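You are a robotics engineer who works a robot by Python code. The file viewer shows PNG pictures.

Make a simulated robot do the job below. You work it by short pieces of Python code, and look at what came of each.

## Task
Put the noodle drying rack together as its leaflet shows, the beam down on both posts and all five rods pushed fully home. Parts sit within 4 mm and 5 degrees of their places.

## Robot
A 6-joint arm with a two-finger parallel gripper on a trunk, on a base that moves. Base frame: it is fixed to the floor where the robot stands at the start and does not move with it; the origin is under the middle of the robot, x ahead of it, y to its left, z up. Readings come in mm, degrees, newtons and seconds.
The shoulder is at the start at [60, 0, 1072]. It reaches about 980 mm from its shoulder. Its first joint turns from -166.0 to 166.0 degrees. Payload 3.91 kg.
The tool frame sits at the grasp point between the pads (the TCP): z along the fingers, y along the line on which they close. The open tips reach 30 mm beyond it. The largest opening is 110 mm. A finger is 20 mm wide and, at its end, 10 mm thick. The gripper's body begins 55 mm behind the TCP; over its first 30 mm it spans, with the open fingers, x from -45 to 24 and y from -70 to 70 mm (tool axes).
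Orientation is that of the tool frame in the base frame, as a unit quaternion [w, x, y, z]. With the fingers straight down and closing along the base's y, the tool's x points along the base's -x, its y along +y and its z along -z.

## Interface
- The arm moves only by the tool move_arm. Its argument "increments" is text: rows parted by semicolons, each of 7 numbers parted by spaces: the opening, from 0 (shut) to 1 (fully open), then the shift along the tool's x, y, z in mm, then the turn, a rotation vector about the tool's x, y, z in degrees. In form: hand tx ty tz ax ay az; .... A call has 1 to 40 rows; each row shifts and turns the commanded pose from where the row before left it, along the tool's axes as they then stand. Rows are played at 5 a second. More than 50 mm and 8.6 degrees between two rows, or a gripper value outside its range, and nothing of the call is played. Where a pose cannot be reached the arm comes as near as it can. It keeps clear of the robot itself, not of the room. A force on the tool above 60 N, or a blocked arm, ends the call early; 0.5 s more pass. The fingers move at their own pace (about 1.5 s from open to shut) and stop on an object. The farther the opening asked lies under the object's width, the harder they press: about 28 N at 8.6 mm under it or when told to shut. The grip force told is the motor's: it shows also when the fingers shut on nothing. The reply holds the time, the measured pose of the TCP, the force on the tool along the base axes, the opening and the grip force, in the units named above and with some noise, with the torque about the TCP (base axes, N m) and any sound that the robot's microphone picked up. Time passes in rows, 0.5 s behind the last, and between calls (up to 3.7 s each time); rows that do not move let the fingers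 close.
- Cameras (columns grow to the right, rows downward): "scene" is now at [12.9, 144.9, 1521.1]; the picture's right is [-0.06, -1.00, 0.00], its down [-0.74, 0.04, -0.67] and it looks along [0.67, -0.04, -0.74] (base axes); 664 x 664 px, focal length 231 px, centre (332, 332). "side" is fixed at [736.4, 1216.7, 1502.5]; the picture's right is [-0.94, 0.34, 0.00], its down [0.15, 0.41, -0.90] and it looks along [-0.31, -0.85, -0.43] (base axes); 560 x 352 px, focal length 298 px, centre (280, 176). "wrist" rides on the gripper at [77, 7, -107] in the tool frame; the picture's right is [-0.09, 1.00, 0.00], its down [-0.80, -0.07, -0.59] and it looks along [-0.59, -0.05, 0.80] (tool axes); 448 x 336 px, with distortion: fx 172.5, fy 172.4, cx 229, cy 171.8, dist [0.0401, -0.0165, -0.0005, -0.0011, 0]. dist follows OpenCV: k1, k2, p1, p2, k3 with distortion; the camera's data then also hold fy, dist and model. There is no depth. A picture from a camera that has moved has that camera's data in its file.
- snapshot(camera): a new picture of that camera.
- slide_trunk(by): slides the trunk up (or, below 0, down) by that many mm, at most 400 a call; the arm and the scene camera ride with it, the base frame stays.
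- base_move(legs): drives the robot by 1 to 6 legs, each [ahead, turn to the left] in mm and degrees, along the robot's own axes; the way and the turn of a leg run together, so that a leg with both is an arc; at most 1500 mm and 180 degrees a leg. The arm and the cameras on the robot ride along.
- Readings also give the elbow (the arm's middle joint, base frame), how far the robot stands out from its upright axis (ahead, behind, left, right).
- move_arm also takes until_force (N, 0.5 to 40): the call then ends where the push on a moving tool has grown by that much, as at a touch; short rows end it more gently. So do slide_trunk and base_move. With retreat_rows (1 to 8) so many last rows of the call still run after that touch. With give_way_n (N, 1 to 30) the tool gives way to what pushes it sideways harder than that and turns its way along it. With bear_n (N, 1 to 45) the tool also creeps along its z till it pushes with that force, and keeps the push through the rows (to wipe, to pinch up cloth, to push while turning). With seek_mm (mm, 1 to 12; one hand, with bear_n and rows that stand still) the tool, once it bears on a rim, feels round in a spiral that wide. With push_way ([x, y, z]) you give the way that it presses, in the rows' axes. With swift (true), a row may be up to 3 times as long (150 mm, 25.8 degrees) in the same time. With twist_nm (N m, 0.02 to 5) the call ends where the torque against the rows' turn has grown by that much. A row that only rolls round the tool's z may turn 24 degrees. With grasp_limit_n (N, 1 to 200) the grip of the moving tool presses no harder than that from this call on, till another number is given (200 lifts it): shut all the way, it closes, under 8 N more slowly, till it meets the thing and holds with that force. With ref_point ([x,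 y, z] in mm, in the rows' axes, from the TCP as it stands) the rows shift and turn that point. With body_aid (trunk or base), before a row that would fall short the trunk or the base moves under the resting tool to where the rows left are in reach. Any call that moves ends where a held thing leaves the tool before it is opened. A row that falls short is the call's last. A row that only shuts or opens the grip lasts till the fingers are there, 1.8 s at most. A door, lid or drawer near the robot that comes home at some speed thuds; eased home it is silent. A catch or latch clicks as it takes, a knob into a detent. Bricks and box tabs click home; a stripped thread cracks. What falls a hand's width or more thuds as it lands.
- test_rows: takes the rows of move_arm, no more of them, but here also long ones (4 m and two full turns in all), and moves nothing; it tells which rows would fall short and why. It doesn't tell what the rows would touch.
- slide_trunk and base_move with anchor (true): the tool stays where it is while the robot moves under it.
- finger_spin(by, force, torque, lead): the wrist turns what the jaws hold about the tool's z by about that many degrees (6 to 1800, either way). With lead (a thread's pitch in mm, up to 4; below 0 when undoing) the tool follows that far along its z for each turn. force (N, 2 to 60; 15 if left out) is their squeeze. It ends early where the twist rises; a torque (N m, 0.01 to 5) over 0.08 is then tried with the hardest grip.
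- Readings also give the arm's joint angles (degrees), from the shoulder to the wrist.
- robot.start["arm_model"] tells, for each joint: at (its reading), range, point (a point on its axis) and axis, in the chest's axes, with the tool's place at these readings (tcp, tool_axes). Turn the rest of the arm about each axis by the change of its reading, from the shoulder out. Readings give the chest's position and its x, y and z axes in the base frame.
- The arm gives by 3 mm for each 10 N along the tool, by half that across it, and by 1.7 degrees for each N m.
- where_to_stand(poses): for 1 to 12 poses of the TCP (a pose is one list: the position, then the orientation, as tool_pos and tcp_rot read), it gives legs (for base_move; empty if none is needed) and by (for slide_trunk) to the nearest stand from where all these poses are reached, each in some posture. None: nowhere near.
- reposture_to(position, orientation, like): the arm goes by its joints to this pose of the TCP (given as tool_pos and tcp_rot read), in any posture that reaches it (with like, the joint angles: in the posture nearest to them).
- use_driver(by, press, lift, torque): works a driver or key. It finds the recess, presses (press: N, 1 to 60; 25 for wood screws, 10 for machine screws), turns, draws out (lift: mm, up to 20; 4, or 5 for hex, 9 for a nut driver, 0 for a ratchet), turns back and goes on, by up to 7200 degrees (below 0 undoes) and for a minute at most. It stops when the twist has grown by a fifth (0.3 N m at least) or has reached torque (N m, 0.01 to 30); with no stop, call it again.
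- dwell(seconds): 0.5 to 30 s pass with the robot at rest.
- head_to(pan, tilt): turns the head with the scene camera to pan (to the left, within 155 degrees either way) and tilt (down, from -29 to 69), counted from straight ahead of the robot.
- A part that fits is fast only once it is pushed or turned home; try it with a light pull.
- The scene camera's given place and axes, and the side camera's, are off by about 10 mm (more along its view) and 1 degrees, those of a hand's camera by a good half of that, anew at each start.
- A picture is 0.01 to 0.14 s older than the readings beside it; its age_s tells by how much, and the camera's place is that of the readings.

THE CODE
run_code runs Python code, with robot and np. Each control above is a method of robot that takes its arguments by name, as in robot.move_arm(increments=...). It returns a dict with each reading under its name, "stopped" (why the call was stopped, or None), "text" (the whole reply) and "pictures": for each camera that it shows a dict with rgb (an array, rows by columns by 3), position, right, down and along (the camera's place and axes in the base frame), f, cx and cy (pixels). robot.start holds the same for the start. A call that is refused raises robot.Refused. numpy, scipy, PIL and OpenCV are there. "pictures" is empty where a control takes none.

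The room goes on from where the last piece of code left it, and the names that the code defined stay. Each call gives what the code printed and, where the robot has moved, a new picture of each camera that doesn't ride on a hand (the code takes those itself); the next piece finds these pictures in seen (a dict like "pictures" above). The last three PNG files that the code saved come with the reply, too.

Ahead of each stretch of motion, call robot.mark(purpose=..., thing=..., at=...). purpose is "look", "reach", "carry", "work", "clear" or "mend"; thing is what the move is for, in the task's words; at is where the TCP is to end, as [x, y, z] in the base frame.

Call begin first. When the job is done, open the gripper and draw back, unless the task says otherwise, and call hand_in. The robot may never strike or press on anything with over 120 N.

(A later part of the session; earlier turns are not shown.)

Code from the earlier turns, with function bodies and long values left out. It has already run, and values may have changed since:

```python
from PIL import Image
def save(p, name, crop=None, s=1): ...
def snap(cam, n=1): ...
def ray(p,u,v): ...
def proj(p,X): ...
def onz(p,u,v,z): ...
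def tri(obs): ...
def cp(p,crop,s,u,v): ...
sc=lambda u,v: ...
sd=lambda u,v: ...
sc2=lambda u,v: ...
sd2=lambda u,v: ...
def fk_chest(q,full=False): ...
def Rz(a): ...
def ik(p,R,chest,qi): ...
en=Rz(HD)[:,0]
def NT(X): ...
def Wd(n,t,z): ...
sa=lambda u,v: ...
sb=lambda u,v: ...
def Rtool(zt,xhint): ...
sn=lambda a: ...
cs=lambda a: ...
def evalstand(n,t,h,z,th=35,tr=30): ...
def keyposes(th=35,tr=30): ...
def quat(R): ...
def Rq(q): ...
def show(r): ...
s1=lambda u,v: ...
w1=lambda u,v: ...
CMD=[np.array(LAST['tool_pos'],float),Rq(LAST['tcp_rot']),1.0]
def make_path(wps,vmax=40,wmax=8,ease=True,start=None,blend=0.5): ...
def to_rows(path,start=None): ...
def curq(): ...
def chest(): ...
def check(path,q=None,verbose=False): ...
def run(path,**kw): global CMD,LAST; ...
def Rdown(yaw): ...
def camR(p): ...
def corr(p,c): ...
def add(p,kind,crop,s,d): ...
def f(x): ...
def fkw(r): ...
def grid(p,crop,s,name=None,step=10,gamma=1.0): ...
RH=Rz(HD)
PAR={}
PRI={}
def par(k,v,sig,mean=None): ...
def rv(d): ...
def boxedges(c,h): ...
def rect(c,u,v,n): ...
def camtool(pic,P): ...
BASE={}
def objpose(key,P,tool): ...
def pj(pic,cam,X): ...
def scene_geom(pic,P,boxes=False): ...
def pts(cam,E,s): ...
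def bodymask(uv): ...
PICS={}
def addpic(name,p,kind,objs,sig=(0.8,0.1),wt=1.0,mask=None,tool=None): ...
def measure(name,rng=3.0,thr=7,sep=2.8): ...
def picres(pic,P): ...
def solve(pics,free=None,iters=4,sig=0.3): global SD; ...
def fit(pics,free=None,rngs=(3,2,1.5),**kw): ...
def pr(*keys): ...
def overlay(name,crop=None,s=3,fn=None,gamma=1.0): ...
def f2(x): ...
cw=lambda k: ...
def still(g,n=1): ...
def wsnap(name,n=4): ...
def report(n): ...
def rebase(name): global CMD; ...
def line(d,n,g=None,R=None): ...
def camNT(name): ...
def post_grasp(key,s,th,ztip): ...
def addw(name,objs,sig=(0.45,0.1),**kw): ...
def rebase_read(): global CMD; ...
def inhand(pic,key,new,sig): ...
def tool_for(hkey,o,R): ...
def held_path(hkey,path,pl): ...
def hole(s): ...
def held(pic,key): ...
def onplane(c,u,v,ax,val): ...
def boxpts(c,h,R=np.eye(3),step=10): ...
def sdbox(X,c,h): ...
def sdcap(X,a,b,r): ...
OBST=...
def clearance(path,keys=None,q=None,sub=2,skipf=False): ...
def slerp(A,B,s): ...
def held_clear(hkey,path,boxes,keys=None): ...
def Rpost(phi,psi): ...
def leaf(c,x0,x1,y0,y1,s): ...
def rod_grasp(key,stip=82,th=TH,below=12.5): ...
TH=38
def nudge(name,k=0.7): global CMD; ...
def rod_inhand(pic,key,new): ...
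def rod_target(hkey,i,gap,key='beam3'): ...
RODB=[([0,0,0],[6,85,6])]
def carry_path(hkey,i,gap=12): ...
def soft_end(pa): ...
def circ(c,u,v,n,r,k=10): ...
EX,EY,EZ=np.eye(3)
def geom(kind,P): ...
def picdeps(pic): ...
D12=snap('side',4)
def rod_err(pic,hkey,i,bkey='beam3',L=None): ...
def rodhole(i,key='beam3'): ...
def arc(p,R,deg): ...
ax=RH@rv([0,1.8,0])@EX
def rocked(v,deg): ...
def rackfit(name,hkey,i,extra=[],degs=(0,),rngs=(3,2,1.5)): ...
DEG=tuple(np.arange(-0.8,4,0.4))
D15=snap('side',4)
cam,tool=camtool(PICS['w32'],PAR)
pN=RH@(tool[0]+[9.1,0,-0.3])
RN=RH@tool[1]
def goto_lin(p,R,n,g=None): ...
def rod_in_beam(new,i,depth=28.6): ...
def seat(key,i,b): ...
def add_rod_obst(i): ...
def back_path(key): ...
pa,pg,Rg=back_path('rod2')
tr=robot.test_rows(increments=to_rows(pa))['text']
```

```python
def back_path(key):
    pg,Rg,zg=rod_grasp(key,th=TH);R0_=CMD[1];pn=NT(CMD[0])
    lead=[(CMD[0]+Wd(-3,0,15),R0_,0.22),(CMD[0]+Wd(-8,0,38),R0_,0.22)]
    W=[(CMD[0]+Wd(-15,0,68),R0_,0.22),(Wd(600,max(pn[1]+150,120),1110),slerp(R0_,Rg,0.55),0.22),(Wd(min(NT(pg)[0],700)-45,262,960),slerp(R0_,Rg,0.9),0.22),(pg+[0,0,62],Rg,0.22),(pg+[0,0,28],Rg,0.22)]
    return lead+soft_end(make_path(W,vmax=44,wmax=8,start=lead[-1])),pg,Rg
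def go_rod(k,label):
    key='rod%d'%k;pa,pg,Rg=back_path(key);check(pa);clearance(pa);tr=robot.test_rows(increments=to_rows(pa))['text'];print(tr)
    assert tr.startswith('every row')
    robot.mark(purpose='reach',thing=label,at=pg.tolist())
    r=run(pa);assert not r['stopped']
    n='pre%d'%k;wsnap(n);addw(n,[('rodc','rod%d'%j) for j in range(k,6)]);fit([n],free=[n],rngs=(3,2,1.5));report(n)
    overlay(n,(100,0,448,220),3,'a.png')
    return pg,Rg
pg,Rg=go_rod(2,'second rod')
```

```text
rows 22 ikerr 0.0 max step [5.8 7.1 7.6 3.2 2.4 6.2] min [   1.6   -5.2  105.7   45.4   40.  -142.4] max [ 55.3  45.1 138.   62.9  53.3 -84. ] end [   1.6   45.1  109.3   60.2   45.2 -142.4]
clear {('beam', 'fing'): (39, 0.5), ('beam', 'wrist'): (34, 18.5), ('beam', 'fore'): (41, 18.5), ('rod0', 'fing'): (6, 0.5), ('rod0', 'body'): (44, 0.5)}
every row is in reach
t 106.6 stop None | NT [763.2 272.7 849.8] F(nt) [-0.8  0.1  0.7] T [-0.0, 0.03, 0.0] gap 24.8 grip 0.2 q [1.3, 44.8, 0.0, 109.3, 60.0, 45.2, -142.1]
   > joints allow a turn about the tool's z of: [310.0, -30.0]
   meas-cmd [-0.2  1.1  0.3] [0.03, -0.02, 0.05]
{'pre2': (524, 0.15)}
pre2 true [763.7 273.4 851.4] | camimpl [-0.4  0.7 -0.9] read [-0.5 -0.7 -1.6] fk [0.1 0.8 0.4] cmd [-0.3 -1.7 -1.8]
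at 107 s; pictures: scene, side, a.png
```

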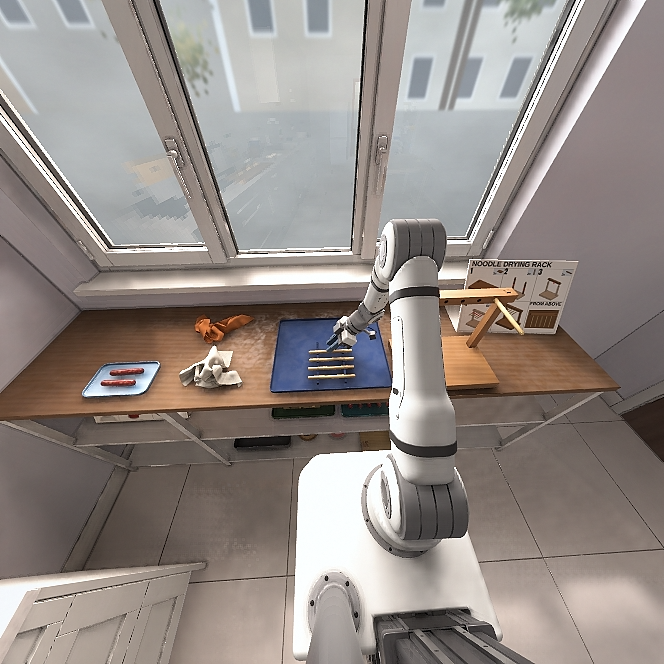

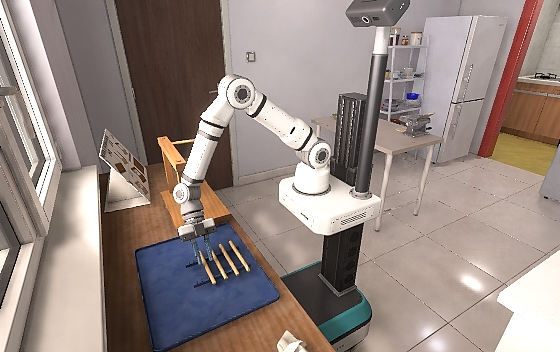

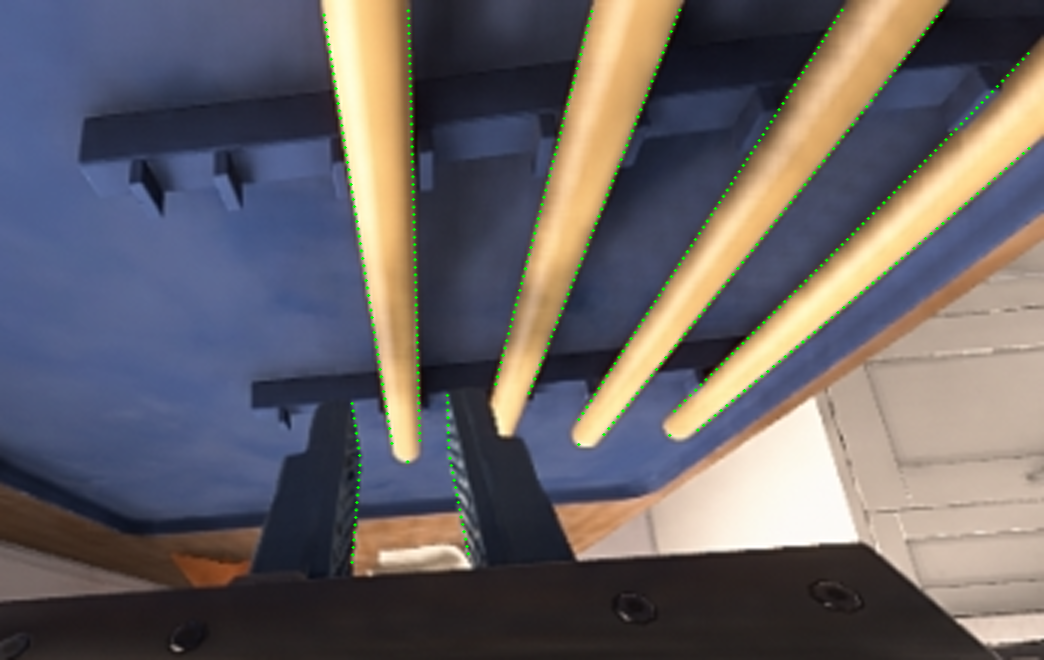

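```python
def carry_path(hkey,i,gap=11):
    ph,Rh=rod_target(hkey,i,gap);R0_=CMD[1];pn=NT(ph)
    lead=[(CMD[0]+[0,0,12],R0_,0)]
    W=[(CMD[0]+[0,0,55],R0_,0),(Wd(615,240,985),slerp(R0_,Rh,0.15),0),(Wd(584,pn[1]+(40 if i>2 else 70),pn[2]),slerp(R0_,Rh,0.85),0),(ph-en*24,Rh,0),(ph-en*10,Rh,0)]
    return lead+make_path(W,vmax=44,wmax=8,start=lead[-1])+[(ph-en*4,Rh,0),(ph,Rh,0)],ph,Rh
def grab(k,pg,Rg):
    nudge('pre%d'%k,0.8)
    pa=make_path([(pg,Rg,0.22)],vmax=14);r=run(pa+[(pg,Rg,0.0)]);assert not r['stopped'] and 10<r['finger_gap']<12.5
    n='got%d'%k;wsnap(n);addw(n,[('rodc','rod%d'%j) for j in range(k,6)]);fit([n],free=[n],rngs=(3,2,1.5));report(n)
    rod_inhand(n,'rod%d'%k,'h%d'%k);PRI['h%d'%k][1][:]=[.7,.3,.7,.6,.4,.15]
def carry(k,label):
    i=k-1;pa,ph,Rh=carry_path('h%d'%k,i);check(pa);clearance(pa);held_clear('h%d'%k,pa,RODB);tr=robot.test_rows(increments=to_rows(pa))['text'];print(tr)
    assert tr.startswith('every row')
    robot.mark(purpose='carry',thing=label,at=(ph+40*en).tolist())
    r=run(pa);assert not r['stopped']
    n='hov%d'%k;wsnap(n);e=rackfit(n,'h%d'%k,i,extra=[('rodc','i%d'%j) for j in range(i)],degs=(-.4,0,.4));report(n);pr('h%d'%k)
    overlay(n,(60,10,448,200),3.2,'a.png');return e
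grab(2,pg,Rg);e,a=carry(2,'second rod')
```

```text
t 108.5 stop None | NT [762.7 272.  819.7] F(nt) [-3.6 -0.6  1.3] T [0.0, 0.07, -0.01] gap 10.8 grip 28.4 q [1.4, 48.7, 0.0, 108.3, 62.5, 43.9, -145.4]
   > joints allow a turn about the tool's z of: [310.0, -20.0]
   meas-cmd [-0.6  0.3 -1.8] [-0.02, 0.27, -0.02]
{'got2': (482, 0.17)}
got2 true [763.4 272.9 820.6] | camimpl [-1.1 -1.6 -1.6] read [-0.7 -0.9 -0.9] fk [0.4 0.5 0.5] cmd [-0.1 -1.2  1. ]
h2 [ 2.1  0.  19. ] [-0.7885, 0.0, 0.615]
rows 20 ikerr 0.0 max step [6.8 6.7 7.5 2.4 2.9 5. ] min [   1.4    2.9  108.3   54.3   38.1 -145.4] max [ 57.1  48.7 141.7  63.8  46.9 -96.3] end [ 54.5  11.1 120.3  54.9  38.1 -96.3]
clear {('postL', 'wrist'): (43, 3.5), ('beam', 'wrist'): (30, 4.0), ('beam', 'fore'): (37, 4.0), ('rod0', 'fing'): (27, 20.0), ('rod0', 'body'): (41, 20.0)}
held {'postL': (59, 13), 'beam': (10, 20), 'rod0': (40, 20)}
every row is in reach
t 112.8 stop None | NT [ 623.3 -180.3 1077.9] F(nt) [ 0.1  0.8 -0.7] T [0.02, 0.01, -0.02] gap 10.9 grip 28.4 q [54.6, 11.4, 0.0, 120.1, 54.6, 38.3, -96.2]
   > joints allow a turn about the tool's z of: [270.0, -70.0]
   meas-cmd [-1.8 -2.3 -2.8] [0.05, 0.32, -0.03]
{'hov2': (612, 0.14)}
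init 0.4 beam moved [1.08, 0.02, 0.15, -0.08, 0.12, -0.25] +- [0.41, 0.32, 0.27] post tilt [0.64, 0.37]
tip-hole [-12.86, -2.09, -3.36] yaw 0.26 pitch -0.63
hov2 true [ 624.  -180.1 1078.6] | camimpl [-0.7 -1.7 -0.9] read [-0.7 -0.2 -0.7] fk [0.5 1.  0.2] cmd [1.  2.1 2.1]
h2       [2.17, 0.07, 18.71, -0.07, 0.33, -0.01] +- [0.14, 0.13, 0.33, 0.24, 0.15, 0.14]
at 113 s; pictures: scene, side, a.png
```

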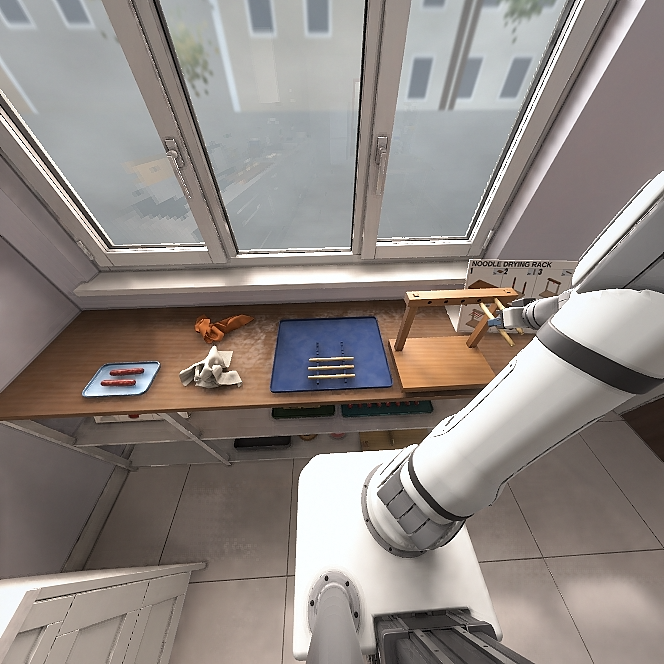

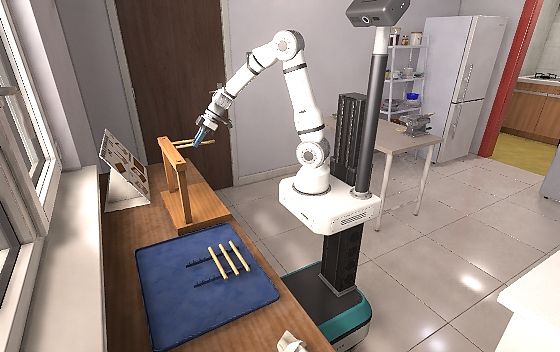

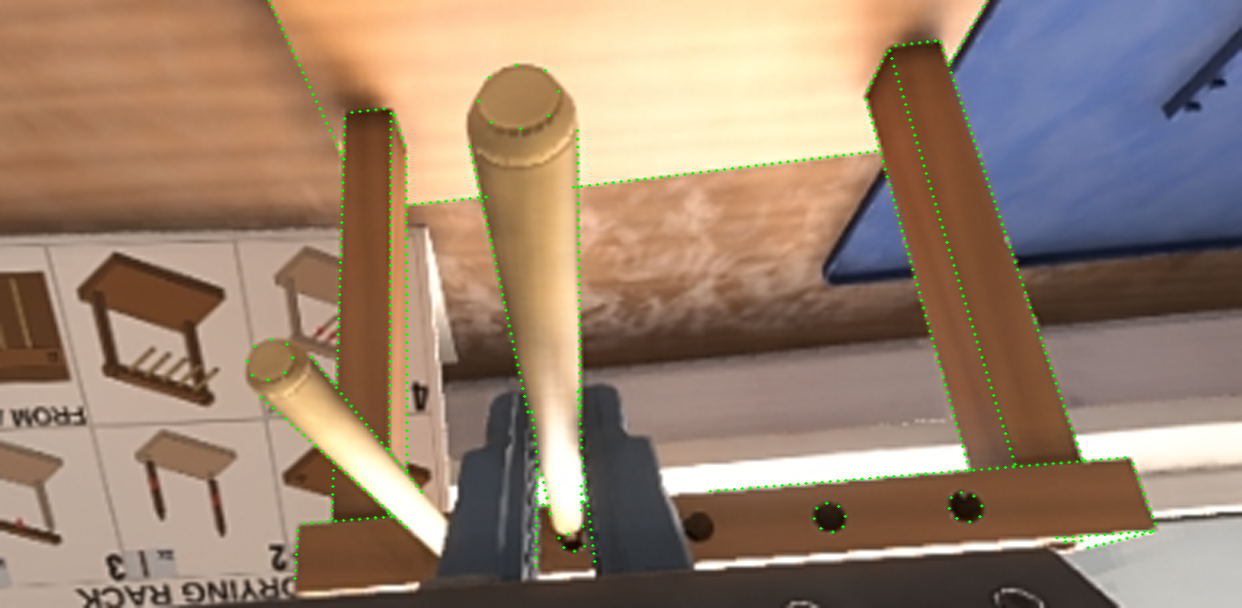

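```python
def align(name,hkey,i,gap,kpos=1.0):
    """tool pose (base) that puts the tip gap mm before the hole seen in picture name"""
    b='b_'+name;h,Rb=rodhole(i,b);yaw=np.degrees(np.arctan2(Rb[1,0],Rb[0,0]))
    Rr=rv([0,0,yaw*0.5-90]);return tool_for(hkey,h-Rr[:,1]*(gap+PAR['d_rodc'][1]/2),Rr)
def close_in(k,src_,gap=3.0,tag='near'):
    i=k-1;rebase(src_);p,R=align(src_,'h%d'%k,i,gap);r=run(goto_lin(p,R,3))
    n='%s%d'%(tag,k);wsnap(n);e=rackfit(n,'h%d'%k,i,extra=[('rodc','i%d'%j) for j in range(i)],degs=(-.4,0,.4));report(n)
    overlay(n,(60,10,448,200),3.2,'a.png');return e
e,a=close_in(2,'hov2')
```

```text
t 113.7 stop None | NT [ 634.6 -176.7 1083. ] F(nt) [-0.4  0.1  0.5] T [0.02, 0.01, 0.01] gap 10.9 grip 28.0 q [53.2, 11.4, 0.0, 119.6, 55.1, 37.4, -94.9]
   > joints allow a turn about the tool's z of: [260.0, -70.0]
   meas-cmd [0.9 1.1 1.9] [0.18, -0.06, -0.45]
{'near2': (688, 0.16)}
init 0.4 beam moved [0.72, 0.18, 0.43, -0.14, 0.2, -0.31] +- [0.4, 0.32, 0.26] post tilt [0.3, 0.32]
tip-hole [-1.47, 0.08, 0.92] yaw -0.18 pitch -0.03
near2 true [ 634.8 -177.  1082.4] | camimpl [-0.9 -0.1 -1.9] read [-0.2  0.3  0.6] fk [0.7 1.  0.1] cmd [-1.1 -0.8 -1.3]
at 114 s; pictures: scene, side, a.png
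```

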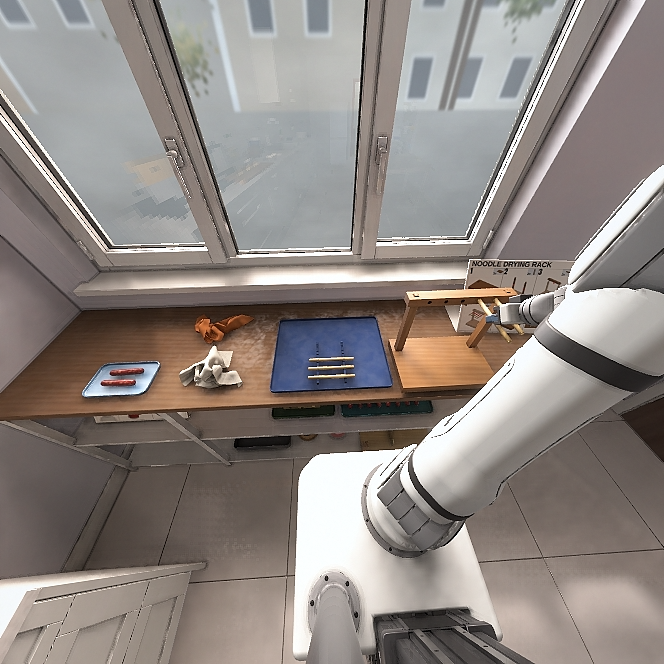

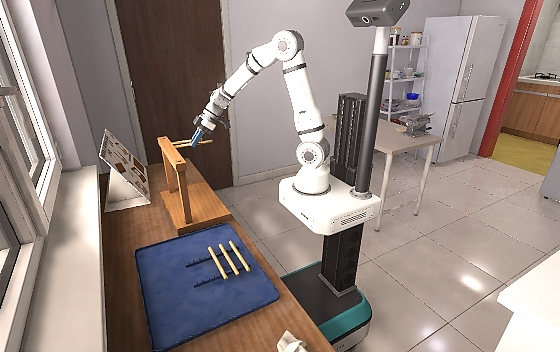

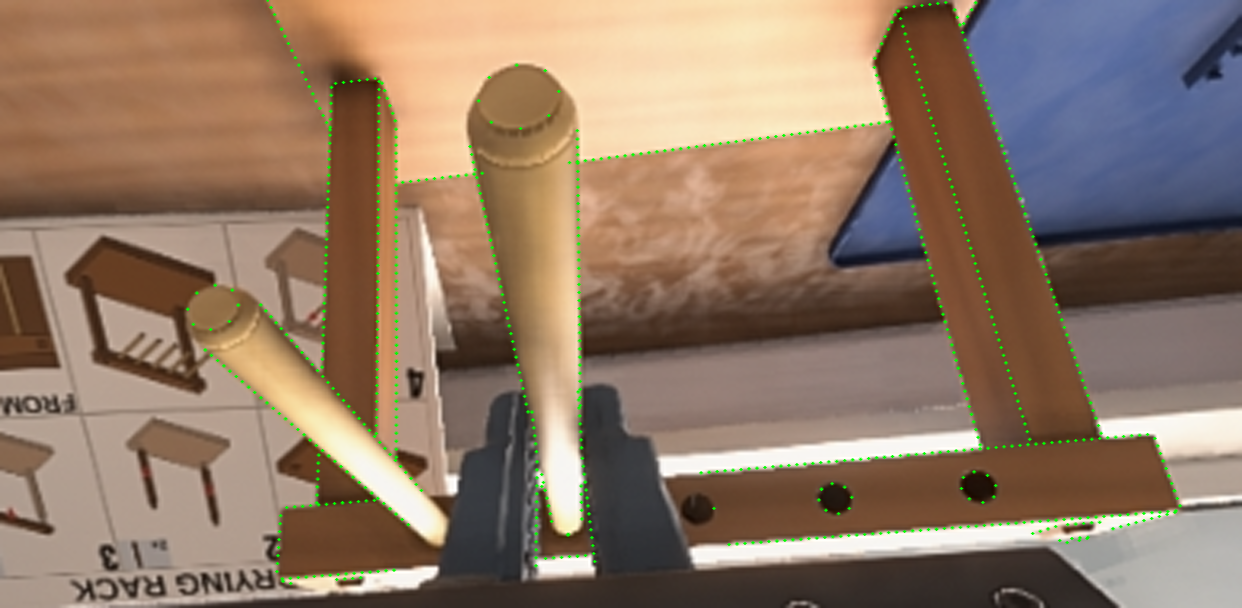

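```python
NEUT={}
def push(k,src_,e,label,F=5.5):
    i=k-1;rebase(src_)
    p0=CMD[0]+Wd(0,-0.6*e[1],-0.6*(e[2]-0.4));d0=19.5-e[0];R0_=CMD[1]
    NEUT[k]=(p0+en*(28.5-e[0]),R0_)
    ds=[2.5,5.5]+list(np.linspace(5.5,d0-2.5,5)[1:])+[d0-0.8]
    pa=[(p0+en*d,R0_,0) for d in ds];p1=p0+en*d0
    pa+=[(*arc(p1,R0_,a),0) for a in(0.15,0.45,0.75,1.05,1.35)]
    pe,Re,_=pa[-1];axx=RH@rv([0,1.4,0])@EX
    pa+=[(pe+axx*d,Re,0) for d in(1.6,3.2,4.8,6.4,8,9.2,10.2,11.2,12.2,13.2,14.2,15.2,16.2)]
    robot.mark(purpose='work',thing=label+' (push home)',at=NEUT[k][0].tolist())
    r=run(pa,until_force=F)
    n='push%d'%k;wsnap(n);e=rackfit(n,'h%d'%k,i,degs=DEG);report(n)
    overlay(n,(60,10,448,200),3.2,'a.png');return e
e,a=push(2,'near2',e,'second rod')
```

```text
t 118.9 stop stopped in row 24: the force on the tool changed by as much as was asked; the commanded pose now lies on the row's line, as far along as the tool got | NT [ 672.3 -177.9 1082.9] F(nt) [-3.7  0.2  0.5] T [0.02, 0.06, 0.01] gap 10.9 grip 28.0 q [49.0, 14.3, 0.0, 114.6, 50.6, 36.2, -87.0]
   > joints allow a turn about the tool's z of: [260.0, -80.0]
   > stopped in row 24: the force on the tool changed by as much as was asked; the commanded pose now lies on the row's line, as far along as the tool got
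{'push2': (751, 0.17)}
init 2.0 beam moved [7.61, 0.03, 0.58, -0.02, 1.4, 0.08] +- [0.38, 0.33, 0.28] post tilt [1.96, 1.8]
tip-hole [28.63, -0.23, 0.42] yaw -0.39 pitch -0.09
push2 true [ 672.  -177.8 1084.2] | camimpl [-1.   0.6 -0.8] read [ 0.3 -0.1 -1.3] fk [0.7 1.1 0.4] cmd [ 0.3 -0.1 -1.3]
at 119 s; pictures: scene, side, a.png
```

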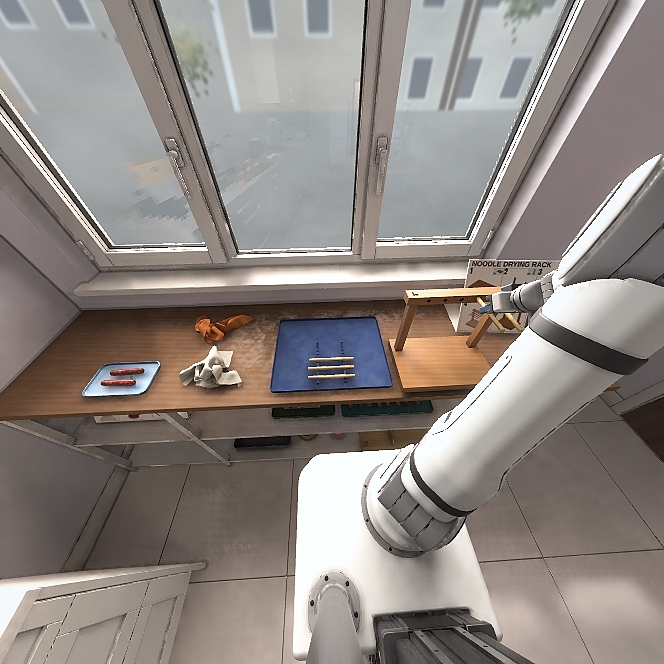

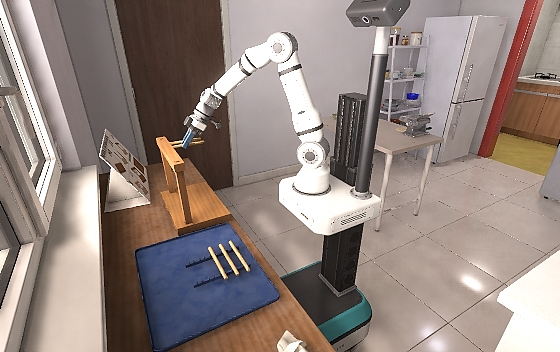

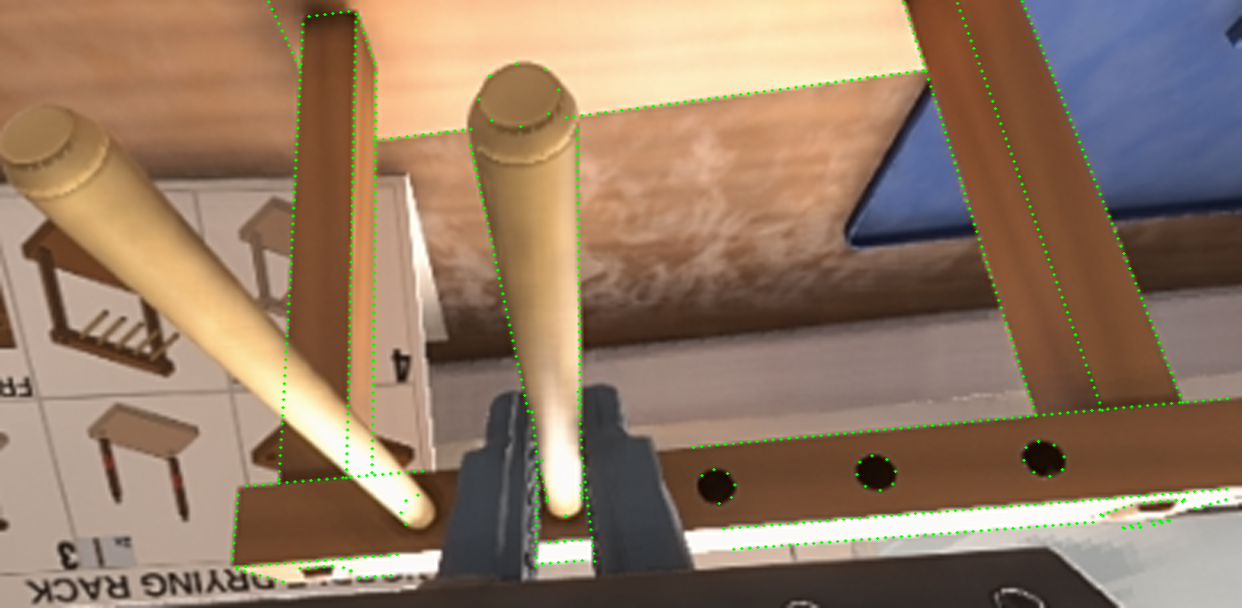

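```python
def release(k,label):
    i=k-1;rebase('push%d'%k);pN,RN=NEUT[k]
    # the stop leaves the commanded pose a little ahead of the hand
    r=run(goto_lin(pN-en*1.0,RN,3));assert not r['stopped']
    robot.mark(purpose='clear',thing=label,at=(CMD[0]+Wd(-10,0,50)).tolist())
    r=run(still(0.22,1));n='rel%d'%k;wsnap(n);rod_in_beam('i%d'%i,i)
    rackfit(n,None,i,extra=[('rodc','i%d'%j) for j in range(i+1)],degs=(-.4,0,.4,.8,1.2));report(n)
    for j in range(max(0,i-1),i+1): seat('i%d'%j,j,'b_'+n)
    add_rod_obst(i);overlay(n,(0,0,448,200),2.8,'b.png');rebase(n)
release(2,'second rod')
pg,Rg=go_rod(3,'third rod')
```

```text
t 120.0 stop None | NT [ 666.8 -176.6 1080.5] F(nt) [ 0.1 -0.3 -0.1] T [-0.02, -0.04, -0.04] gap 10.9 grip 28.0 q [49.9, 13.6, 0.0, 116.7, 54.9, 35.5, -91.8]
   > joints allow a turn about the tool's z of: [260.0, -80.0]
   meas-cmd [ 3.   0.4 -1.6] [-0.29, -0.3, 0.06]
t 120.8 stop None | NT [ 666.7 -176.6 1080.3] F(nt) [-0.1 -0.3  0.4] T [0.02, 0.01, -0.01] gap 24.0 grip 0.0 q [49.9, 13.6, 0.0, 116.7, 55.0, 35.4, -91.9]
   > mean force: [-0.02, 0.02, 0.22]
   > joints allow a turn about the tool's z of: [260.0, -80.0]
   meas-cmd [ 2.9  0.4 -1.8] [-0.36, -0.29, -0.08]
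{'rel2': (877, 0.18)}
init 0.8 beam moved [0.83, 0.13, 0.63, -0.09, 0.04, -0.1] +- [0.39, 0.32, 0.27] post tilt [0.64, 0.34]
rel2 true [ 665.7 -176.3 1081.6] | camimpl [-1.4 -0.7 -0.9] read [ 1.  -0.4 -1.3] fk [0.5 0.7 0.5] cmd [-1.9 -0.7  0.5]
i0 stands out 141.2 end off [ 1.3 -1.5] yaw -0.85 pitch 0.42
i1 stands out 141.0 end off [ 0.  -1.1] yaw -0.10 pitch 0.08
rows 20 ikerr 0.0 max step [5.8 7.4 6.5 3.3 2.8 6.4] min [   2.    -5.6  113.5   46.5   35.4 -148.4] max [ 51.2  42.4 138.1  64.1  51.9 -82.4] end [   2.    42.4  116.5   64.1   43.2 -148.4]
clear {('beam', 'fing'): (38, 0.5), ('beam', 'wrist'): (36, 17.5), ('beam', 'fore'): (43, 17.5), ('rod0', 'fing'): (21, 0.5), ('rod0', 'body'): (43, 0.5), ('rod1', 'fing'): (4, 0.5), ('rod1', 'body'): (43, 0.5)}
every row is in reach
t 125.3 stop None | NT [724.8 271.7 848. ] F(nt) [0.3 0.  0.6] T [0.0, -0.03, -0.01] gap 24.0 grip 0.0 q [1.7, 42.4, 0.0, 116.6, 64.4, 43.0, -148.8]
   > joints allow a turn about the tool's z of: [320.0, -20.0]
   meas-cmd [-0.3  1.6 -1.2] [-0.01, -0.38, 0.07]
{'pre3': (411, 0.13)}
pre3 true [725.5 271.3 849.2] | camimpl [-2.  -1.1 -2.1] read [-0.7  0.4 -1.2] fk [-0.2  0.9 -0.1] cmd [-0.4 -1.2 -0. ]
at 125 s; pictures: scene, side, b.png, a.png
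```

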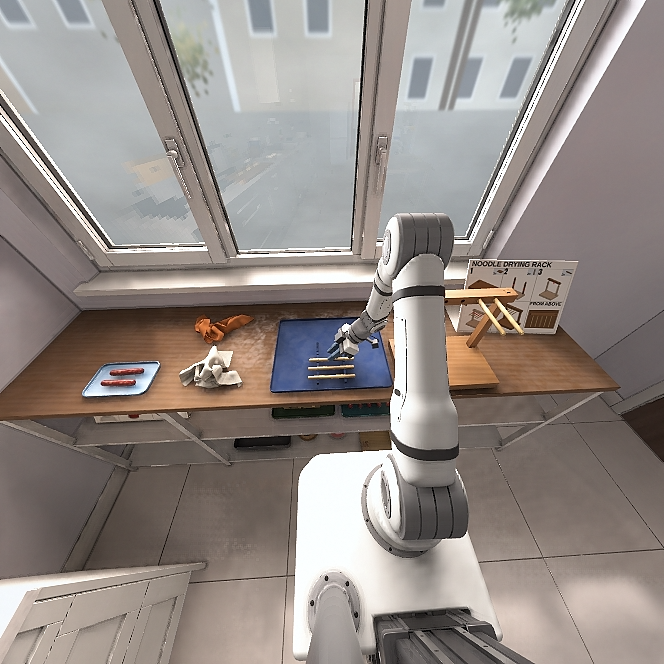

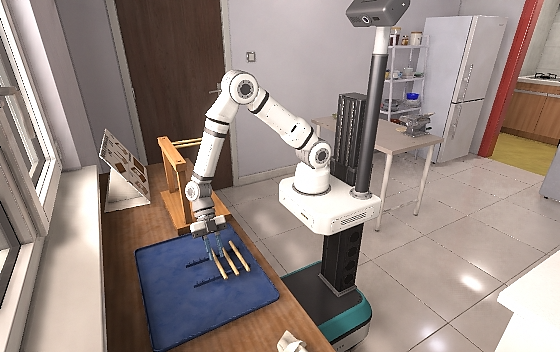

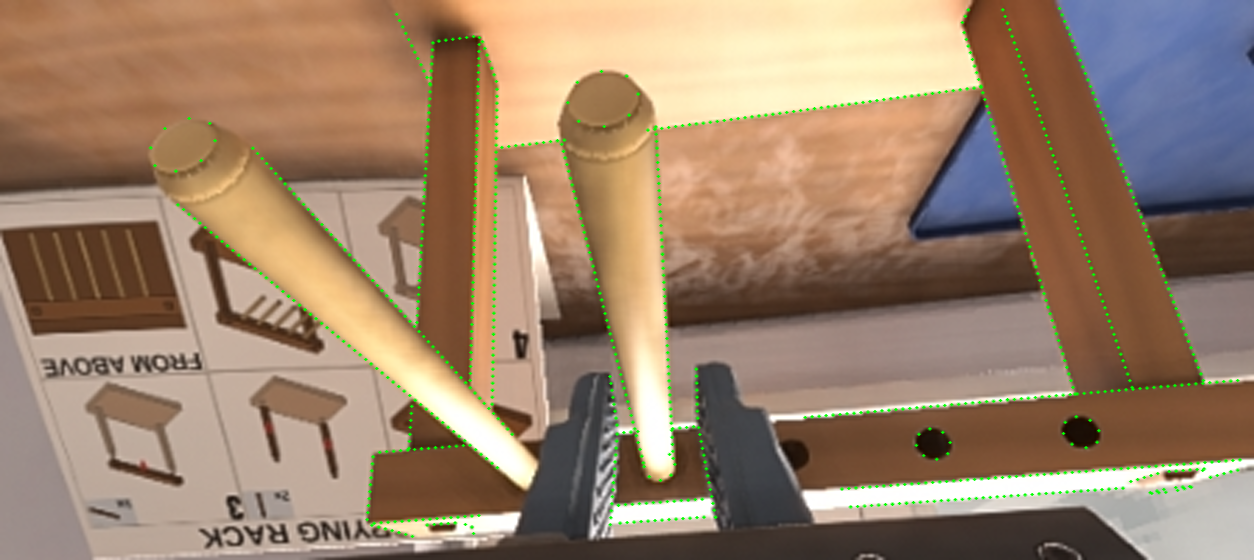

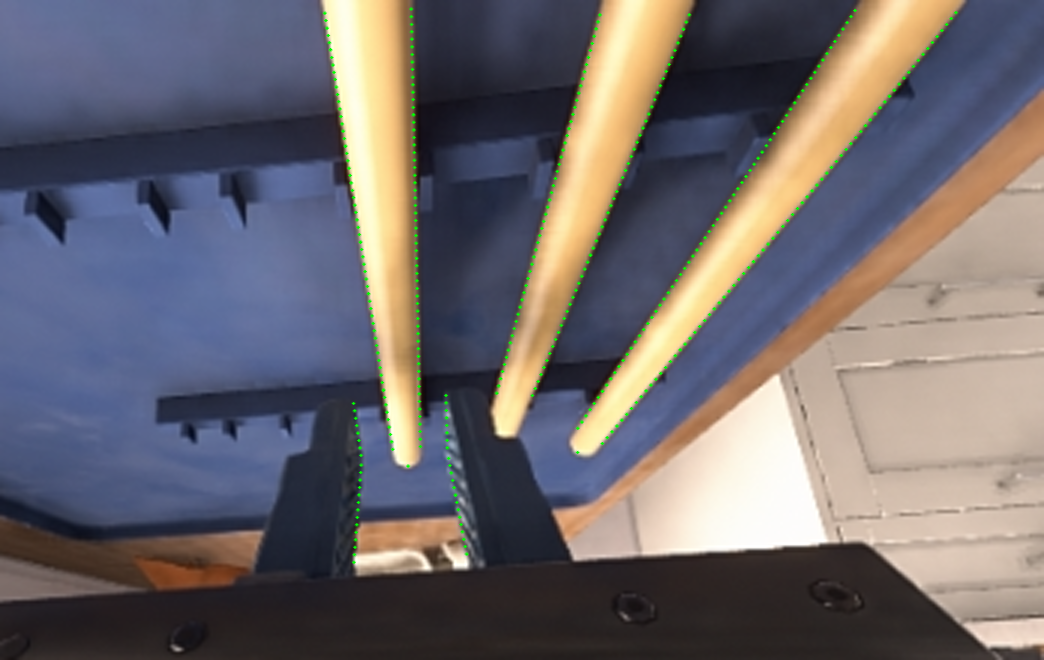

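```python
PAR['beam3'][:3]+=[0.7,0.1,0.3]
_rt=rod_target
def rod_target(hkey,i,gap,key='beam3'):
    p,R=_rt(hkey,i,gap,key);return p+Wd(0,0.7,1.0),R
grab(3,pg,Rg);e,a=carry(3,'third rod')
```

```text
t 127.2 stop None | NT [724.3 269.7 821.5] F(nt) [-0.5 -0.7 -0.3] T [0.04, 0.0, 0.03] gap 10.8 grip 27.3 q [1.8, 46.1, 0.0, 115.5, 66.5, 42.2, -151.6]
   > joints allow a turn about the tool's z of: [320.0, -20.0]
   meas-cmd [-0.8 -0.4  0.3] [0.14, 0.35, 0.15]
{'got3': (366, 0.14)}
got3 true [725.4 271.2 821.4] | camimpl [-0.2 -0.8 -1. ] read [-1.1 -1.5  0.1] fk [0.2 0.3 0.9] cmd [-0.3 -1.1 -0.2]
h3 [ 2.8  0.  20. ] [-0.7863, 0.0, 0.6179]
rows 19 ikerr 0.0 max step [6.1 7.2 6.6 1.9 2.9 4.9] min [   1.8   -1.4  115.5   56.5   34.5 -151.6] max [ 52.6  46.1 142.7  66.5  44.3 -95.2] end [ 49.8   5.7 127.   57.3  34.5 -95.2]
clear {('beam', 'wrist'): (35, 3.0), ('beam', 'fore'): (42, 3.0), ('rod1', 'fing'): (28, 19.0), ('rod1', 'body'): (43, 19.0)}
held {'postL': (57, 13), 'beam': (9, 19), 'rod1': (41, 19)}
every row is in reach
t 131.5 stop None | NT [ 623.6 -125.1 1082.8] F(nt) [1.  0.2 0.8] T [-0.01, 0.0, 0.02] gap 10.8 grip 28.1 q [50.0, 5.6, 0.0, 127.1, 57.2, 34.9, -95.1]
   > joints allow a turn about the tool's z of: [260.0, -70.0]
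   meas-cmd [-2.1  0.1 -0.4] [0.49, 0.13, 0.01]
{'hov3': (733, 0.14)}
init 0.4 beam moved [0.44, 0.09, -0.07, -0.09, 0.2, -0.25] +- [0.4, 0.34, 0.28] post tilt [0.45, 0.19]
tip-hole [-13.48, 0.78, 0.12] yaw 0.18 pitch 0.04
hov3 true [ 623.7 -125.  1082.6] | camimpl [-1.3  1.2 -1.3] read [-0.2 -0.1  0.2] fk [0.4 0.5 0.7] cmd [ 1.9 -0.2  0.6]
h3       [3.16, 0.05, 19.7, 0.12, -0.04, 0.01] +- [0.14, 0.12, 0.33, 0.24, 0.15, 0.14]
at 132 s; pictures: scene, side, a.png
```

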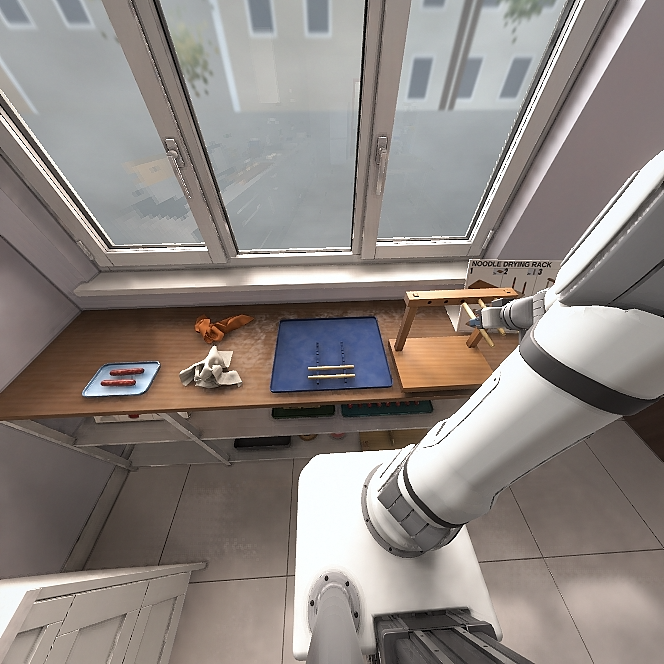

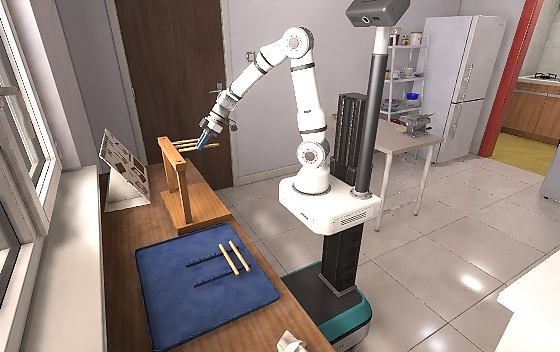

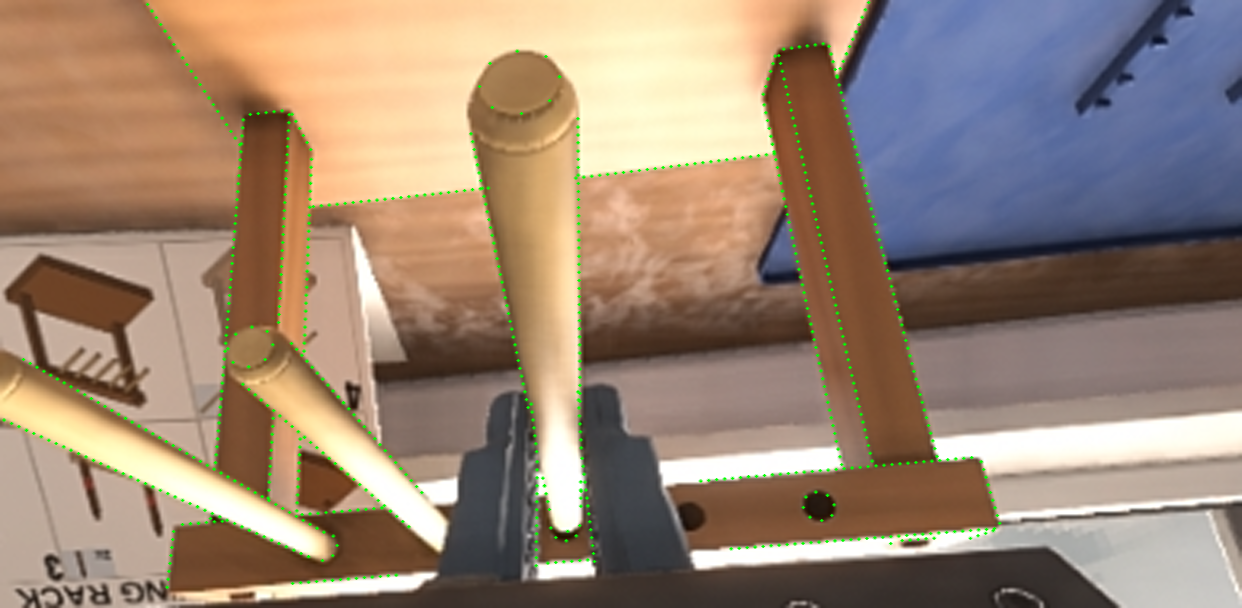

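```python
def push(k,src_,e,label,F=5.5):
    i=k-1;rebase(src_)
    p0=CMD[0]+Wd(0,-0.8*e[1],-0.7*(e[2]-0.4));d0=19.5-e[0];R0_=CMD[1]
    NEUT[k]=(p0+en*(28.5-e[0]),R0_)
    m=int(np.ceil((d0-5)/3.8));ds=list(np.linspace(2.5,d0-2.5,m+1))+[d0-0.8]
    pa=[(p0+en*d,R0_,0) for d in ds];p1=p0+en*d0
    pa+=[(*arc(p1,R0_,a),0) for a in(0.15,0.45,0.75,1.05,1.35)]
    pe,Re,_=pa[-1];axx=RH@rv([0,1.4,0])@EX
    pa+=[(pe+axx*d,Re,0) for d in(1.6,3.2,4.8,6.4,8,9.2,10.2,11.2,12.2,13.2,14.2,15.2,16.2)]
    robot.mark(purpose='work',thing=label+' (push home)',at=NEUT[k][0].tolist())
    r=run(pa,until_force=F)
    n='push%d'%k;wsnap(n);e=rackfit(n,'h%d'%k,i,degs=DEG);report(n)
    overlay(n,(0,0,448,200),2.8,'a.png');return e
e,a=push(3,'hov3',e,'third rod')
```

```text
t 136.7 stop stopped in row 24: the force on the tool changed by as much as was asked; the commanded pose now lies on the row's line, as far along as the tool got | NT [ 672.4 -127.  1084.5] F(nt) [-3.   0.1 -0.3] T [-0.0, 0.03, 0.01] gap 10.8 grip 27.8 q [44.5, 9.7, 0.0, 120.8, 52.1, 32.7, -85.7]
   > joints allow a turn about the tool's z of: [250.0, -80.0]
   > stopped in row 24: the force on the tool changed by as much as was asked; the commanded pose now lies on the row's line, as far along as the tool got
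{'push3': (756, 0.17)}
init 1.6000000000000003 beam moved [6.89, 0.04, 0.34, -0.13, 1.18, -0.27] +- [0.36, 0.33, 0.25] post tilt [1.79, 1.19]
tip-hole [28.43, -0.21, -0.16] yaw 0.45 pitch -0.34
push3 true [ 672.  -126.6 1085.2] | camimpl [-0.4 -0.2  0.3] read [ 0.4 -0.3 -0.7] fk [0.3 0.3 0.2] cmd [ 0.4 -0.3 -0.7]
at 137 s; pictures: scene, side, a.png
```

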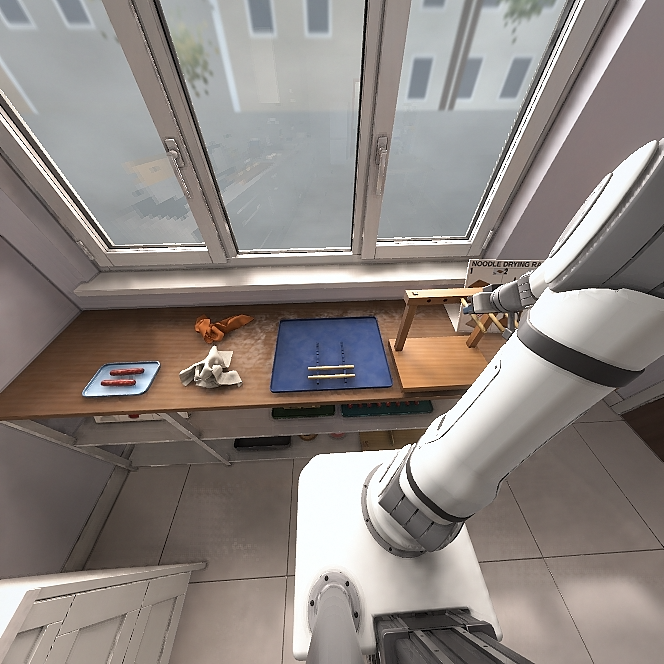

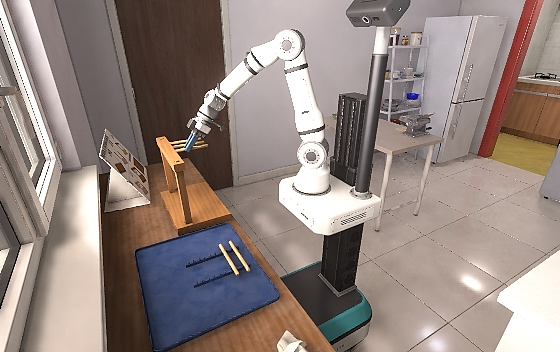

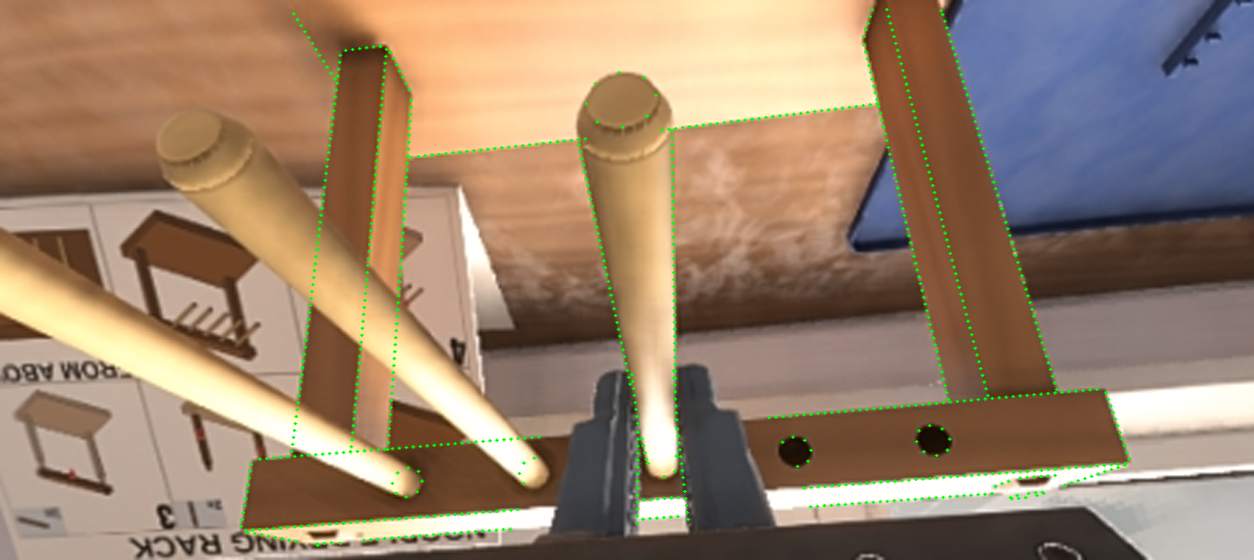

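```python
release(3,'third rod')
pg,Rg=go_rod(4,'fourth rod')
```

```text
t 137.7 stop None | NT [ 666.  -126.2 1081.4] F(nt) [-0.3 -0.   0.8] T [-0.01, -0.05, -0.02] gap 10.8 grip 27.5 q [45.5, 9.2, 0.0, 122.5, 56.6, 32.7, -90.3]
   > joints allow a turn about the tool's z of: [260.0, -80.0]
   meas-cmd [ 1.2 -0.5 -1.4] [0.24, -0.45, -0.07]
t 138.4 stop None | NT [ 666.  -126.1 1081.2] F(nt) [ 0.3 -0.9  0.3] T [0.0, -0.03, -0.02] gap 25.0 grip 0.1 q [45.5, 9.2, 0.0, 122.5, 56.6, 32.7, -90.3]
   > mean force: [-0.09, 0.29, 0.23]
   > joints allow a turn about the tool's z of: [260.0, -80.0]
   meas-cmd [ 1.3 -0.4 -1.6] [0.3, -0.2, -0.18]
{'rel3': (974, 0.16)}
init 0.4 beam moved [0.03, -0.15, 0.23, -0.04, -0.03, -0.29] +- [0.36, 0.32, 0.25] post tilt [0.39, 0.03]
rel3 true [ 665.8 -126.  1082.7] | camimpl [-1.5  0.2 -1.6] read [ 0.1 -0.1 -1.5] fk [0.7 0.8 0.6] cmd [-1.1  0.3  0.1]
i1 stands out 141.4 end off [-1.7 -0.9] yaw 0.41 pitch 0.33
i2 stands out 140.8 end off [-0.5 -2. ] yaw 0.33 pitch -0.23
rows 19 ikerr 0.0 max step [5.5 7.5 5.1 3.9 3.3 6.6] min [   1.7   -5.9  119.2   46.9   32.7 -154.5] max [ 46.9  40.  138.7  68.9  51.5 -79.6] end [   1.7   40.   123.5   68.9   41.3 -154.5]
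clear {('beam', 'fing'): (39, 0.5), ('rod1', 'fing'): (20, 0.5), ('rod1', 'body'): (43, 0.5), ('rod2', 'fing'): (6, 1.0), ('rod2', 'body'): (44, 0.5)}
every row is in reach
t 142.6 stop None | NT [687.1 272.4 845.5] F(nt) [-0.2  0.3  0.9] T [-0.01, 0.01, -0.01] gap 25.0 grip 0.0 q [1.6, 40.4, 0.0, 123.1, 68.5, 41.2, -154.2]
   > joints allow a turn about the tool's z of: [320.0, -10.0]
   meas-cmd [ 0.5 -1.2 -3.5] [-0.25, 0.08, 0.03]
{'pre4': (272, 0.23)}
pre4 true [688.2 273.  846.6] | camimpl [-1.  -0.9 -1.6] read [-1.2 -0.6 -1.1] fk [-0.2  0.8  0.2] cmd [-1.6  0.6  2.3]
at 143 s; pictures: scene, side, b.png, a.png
```

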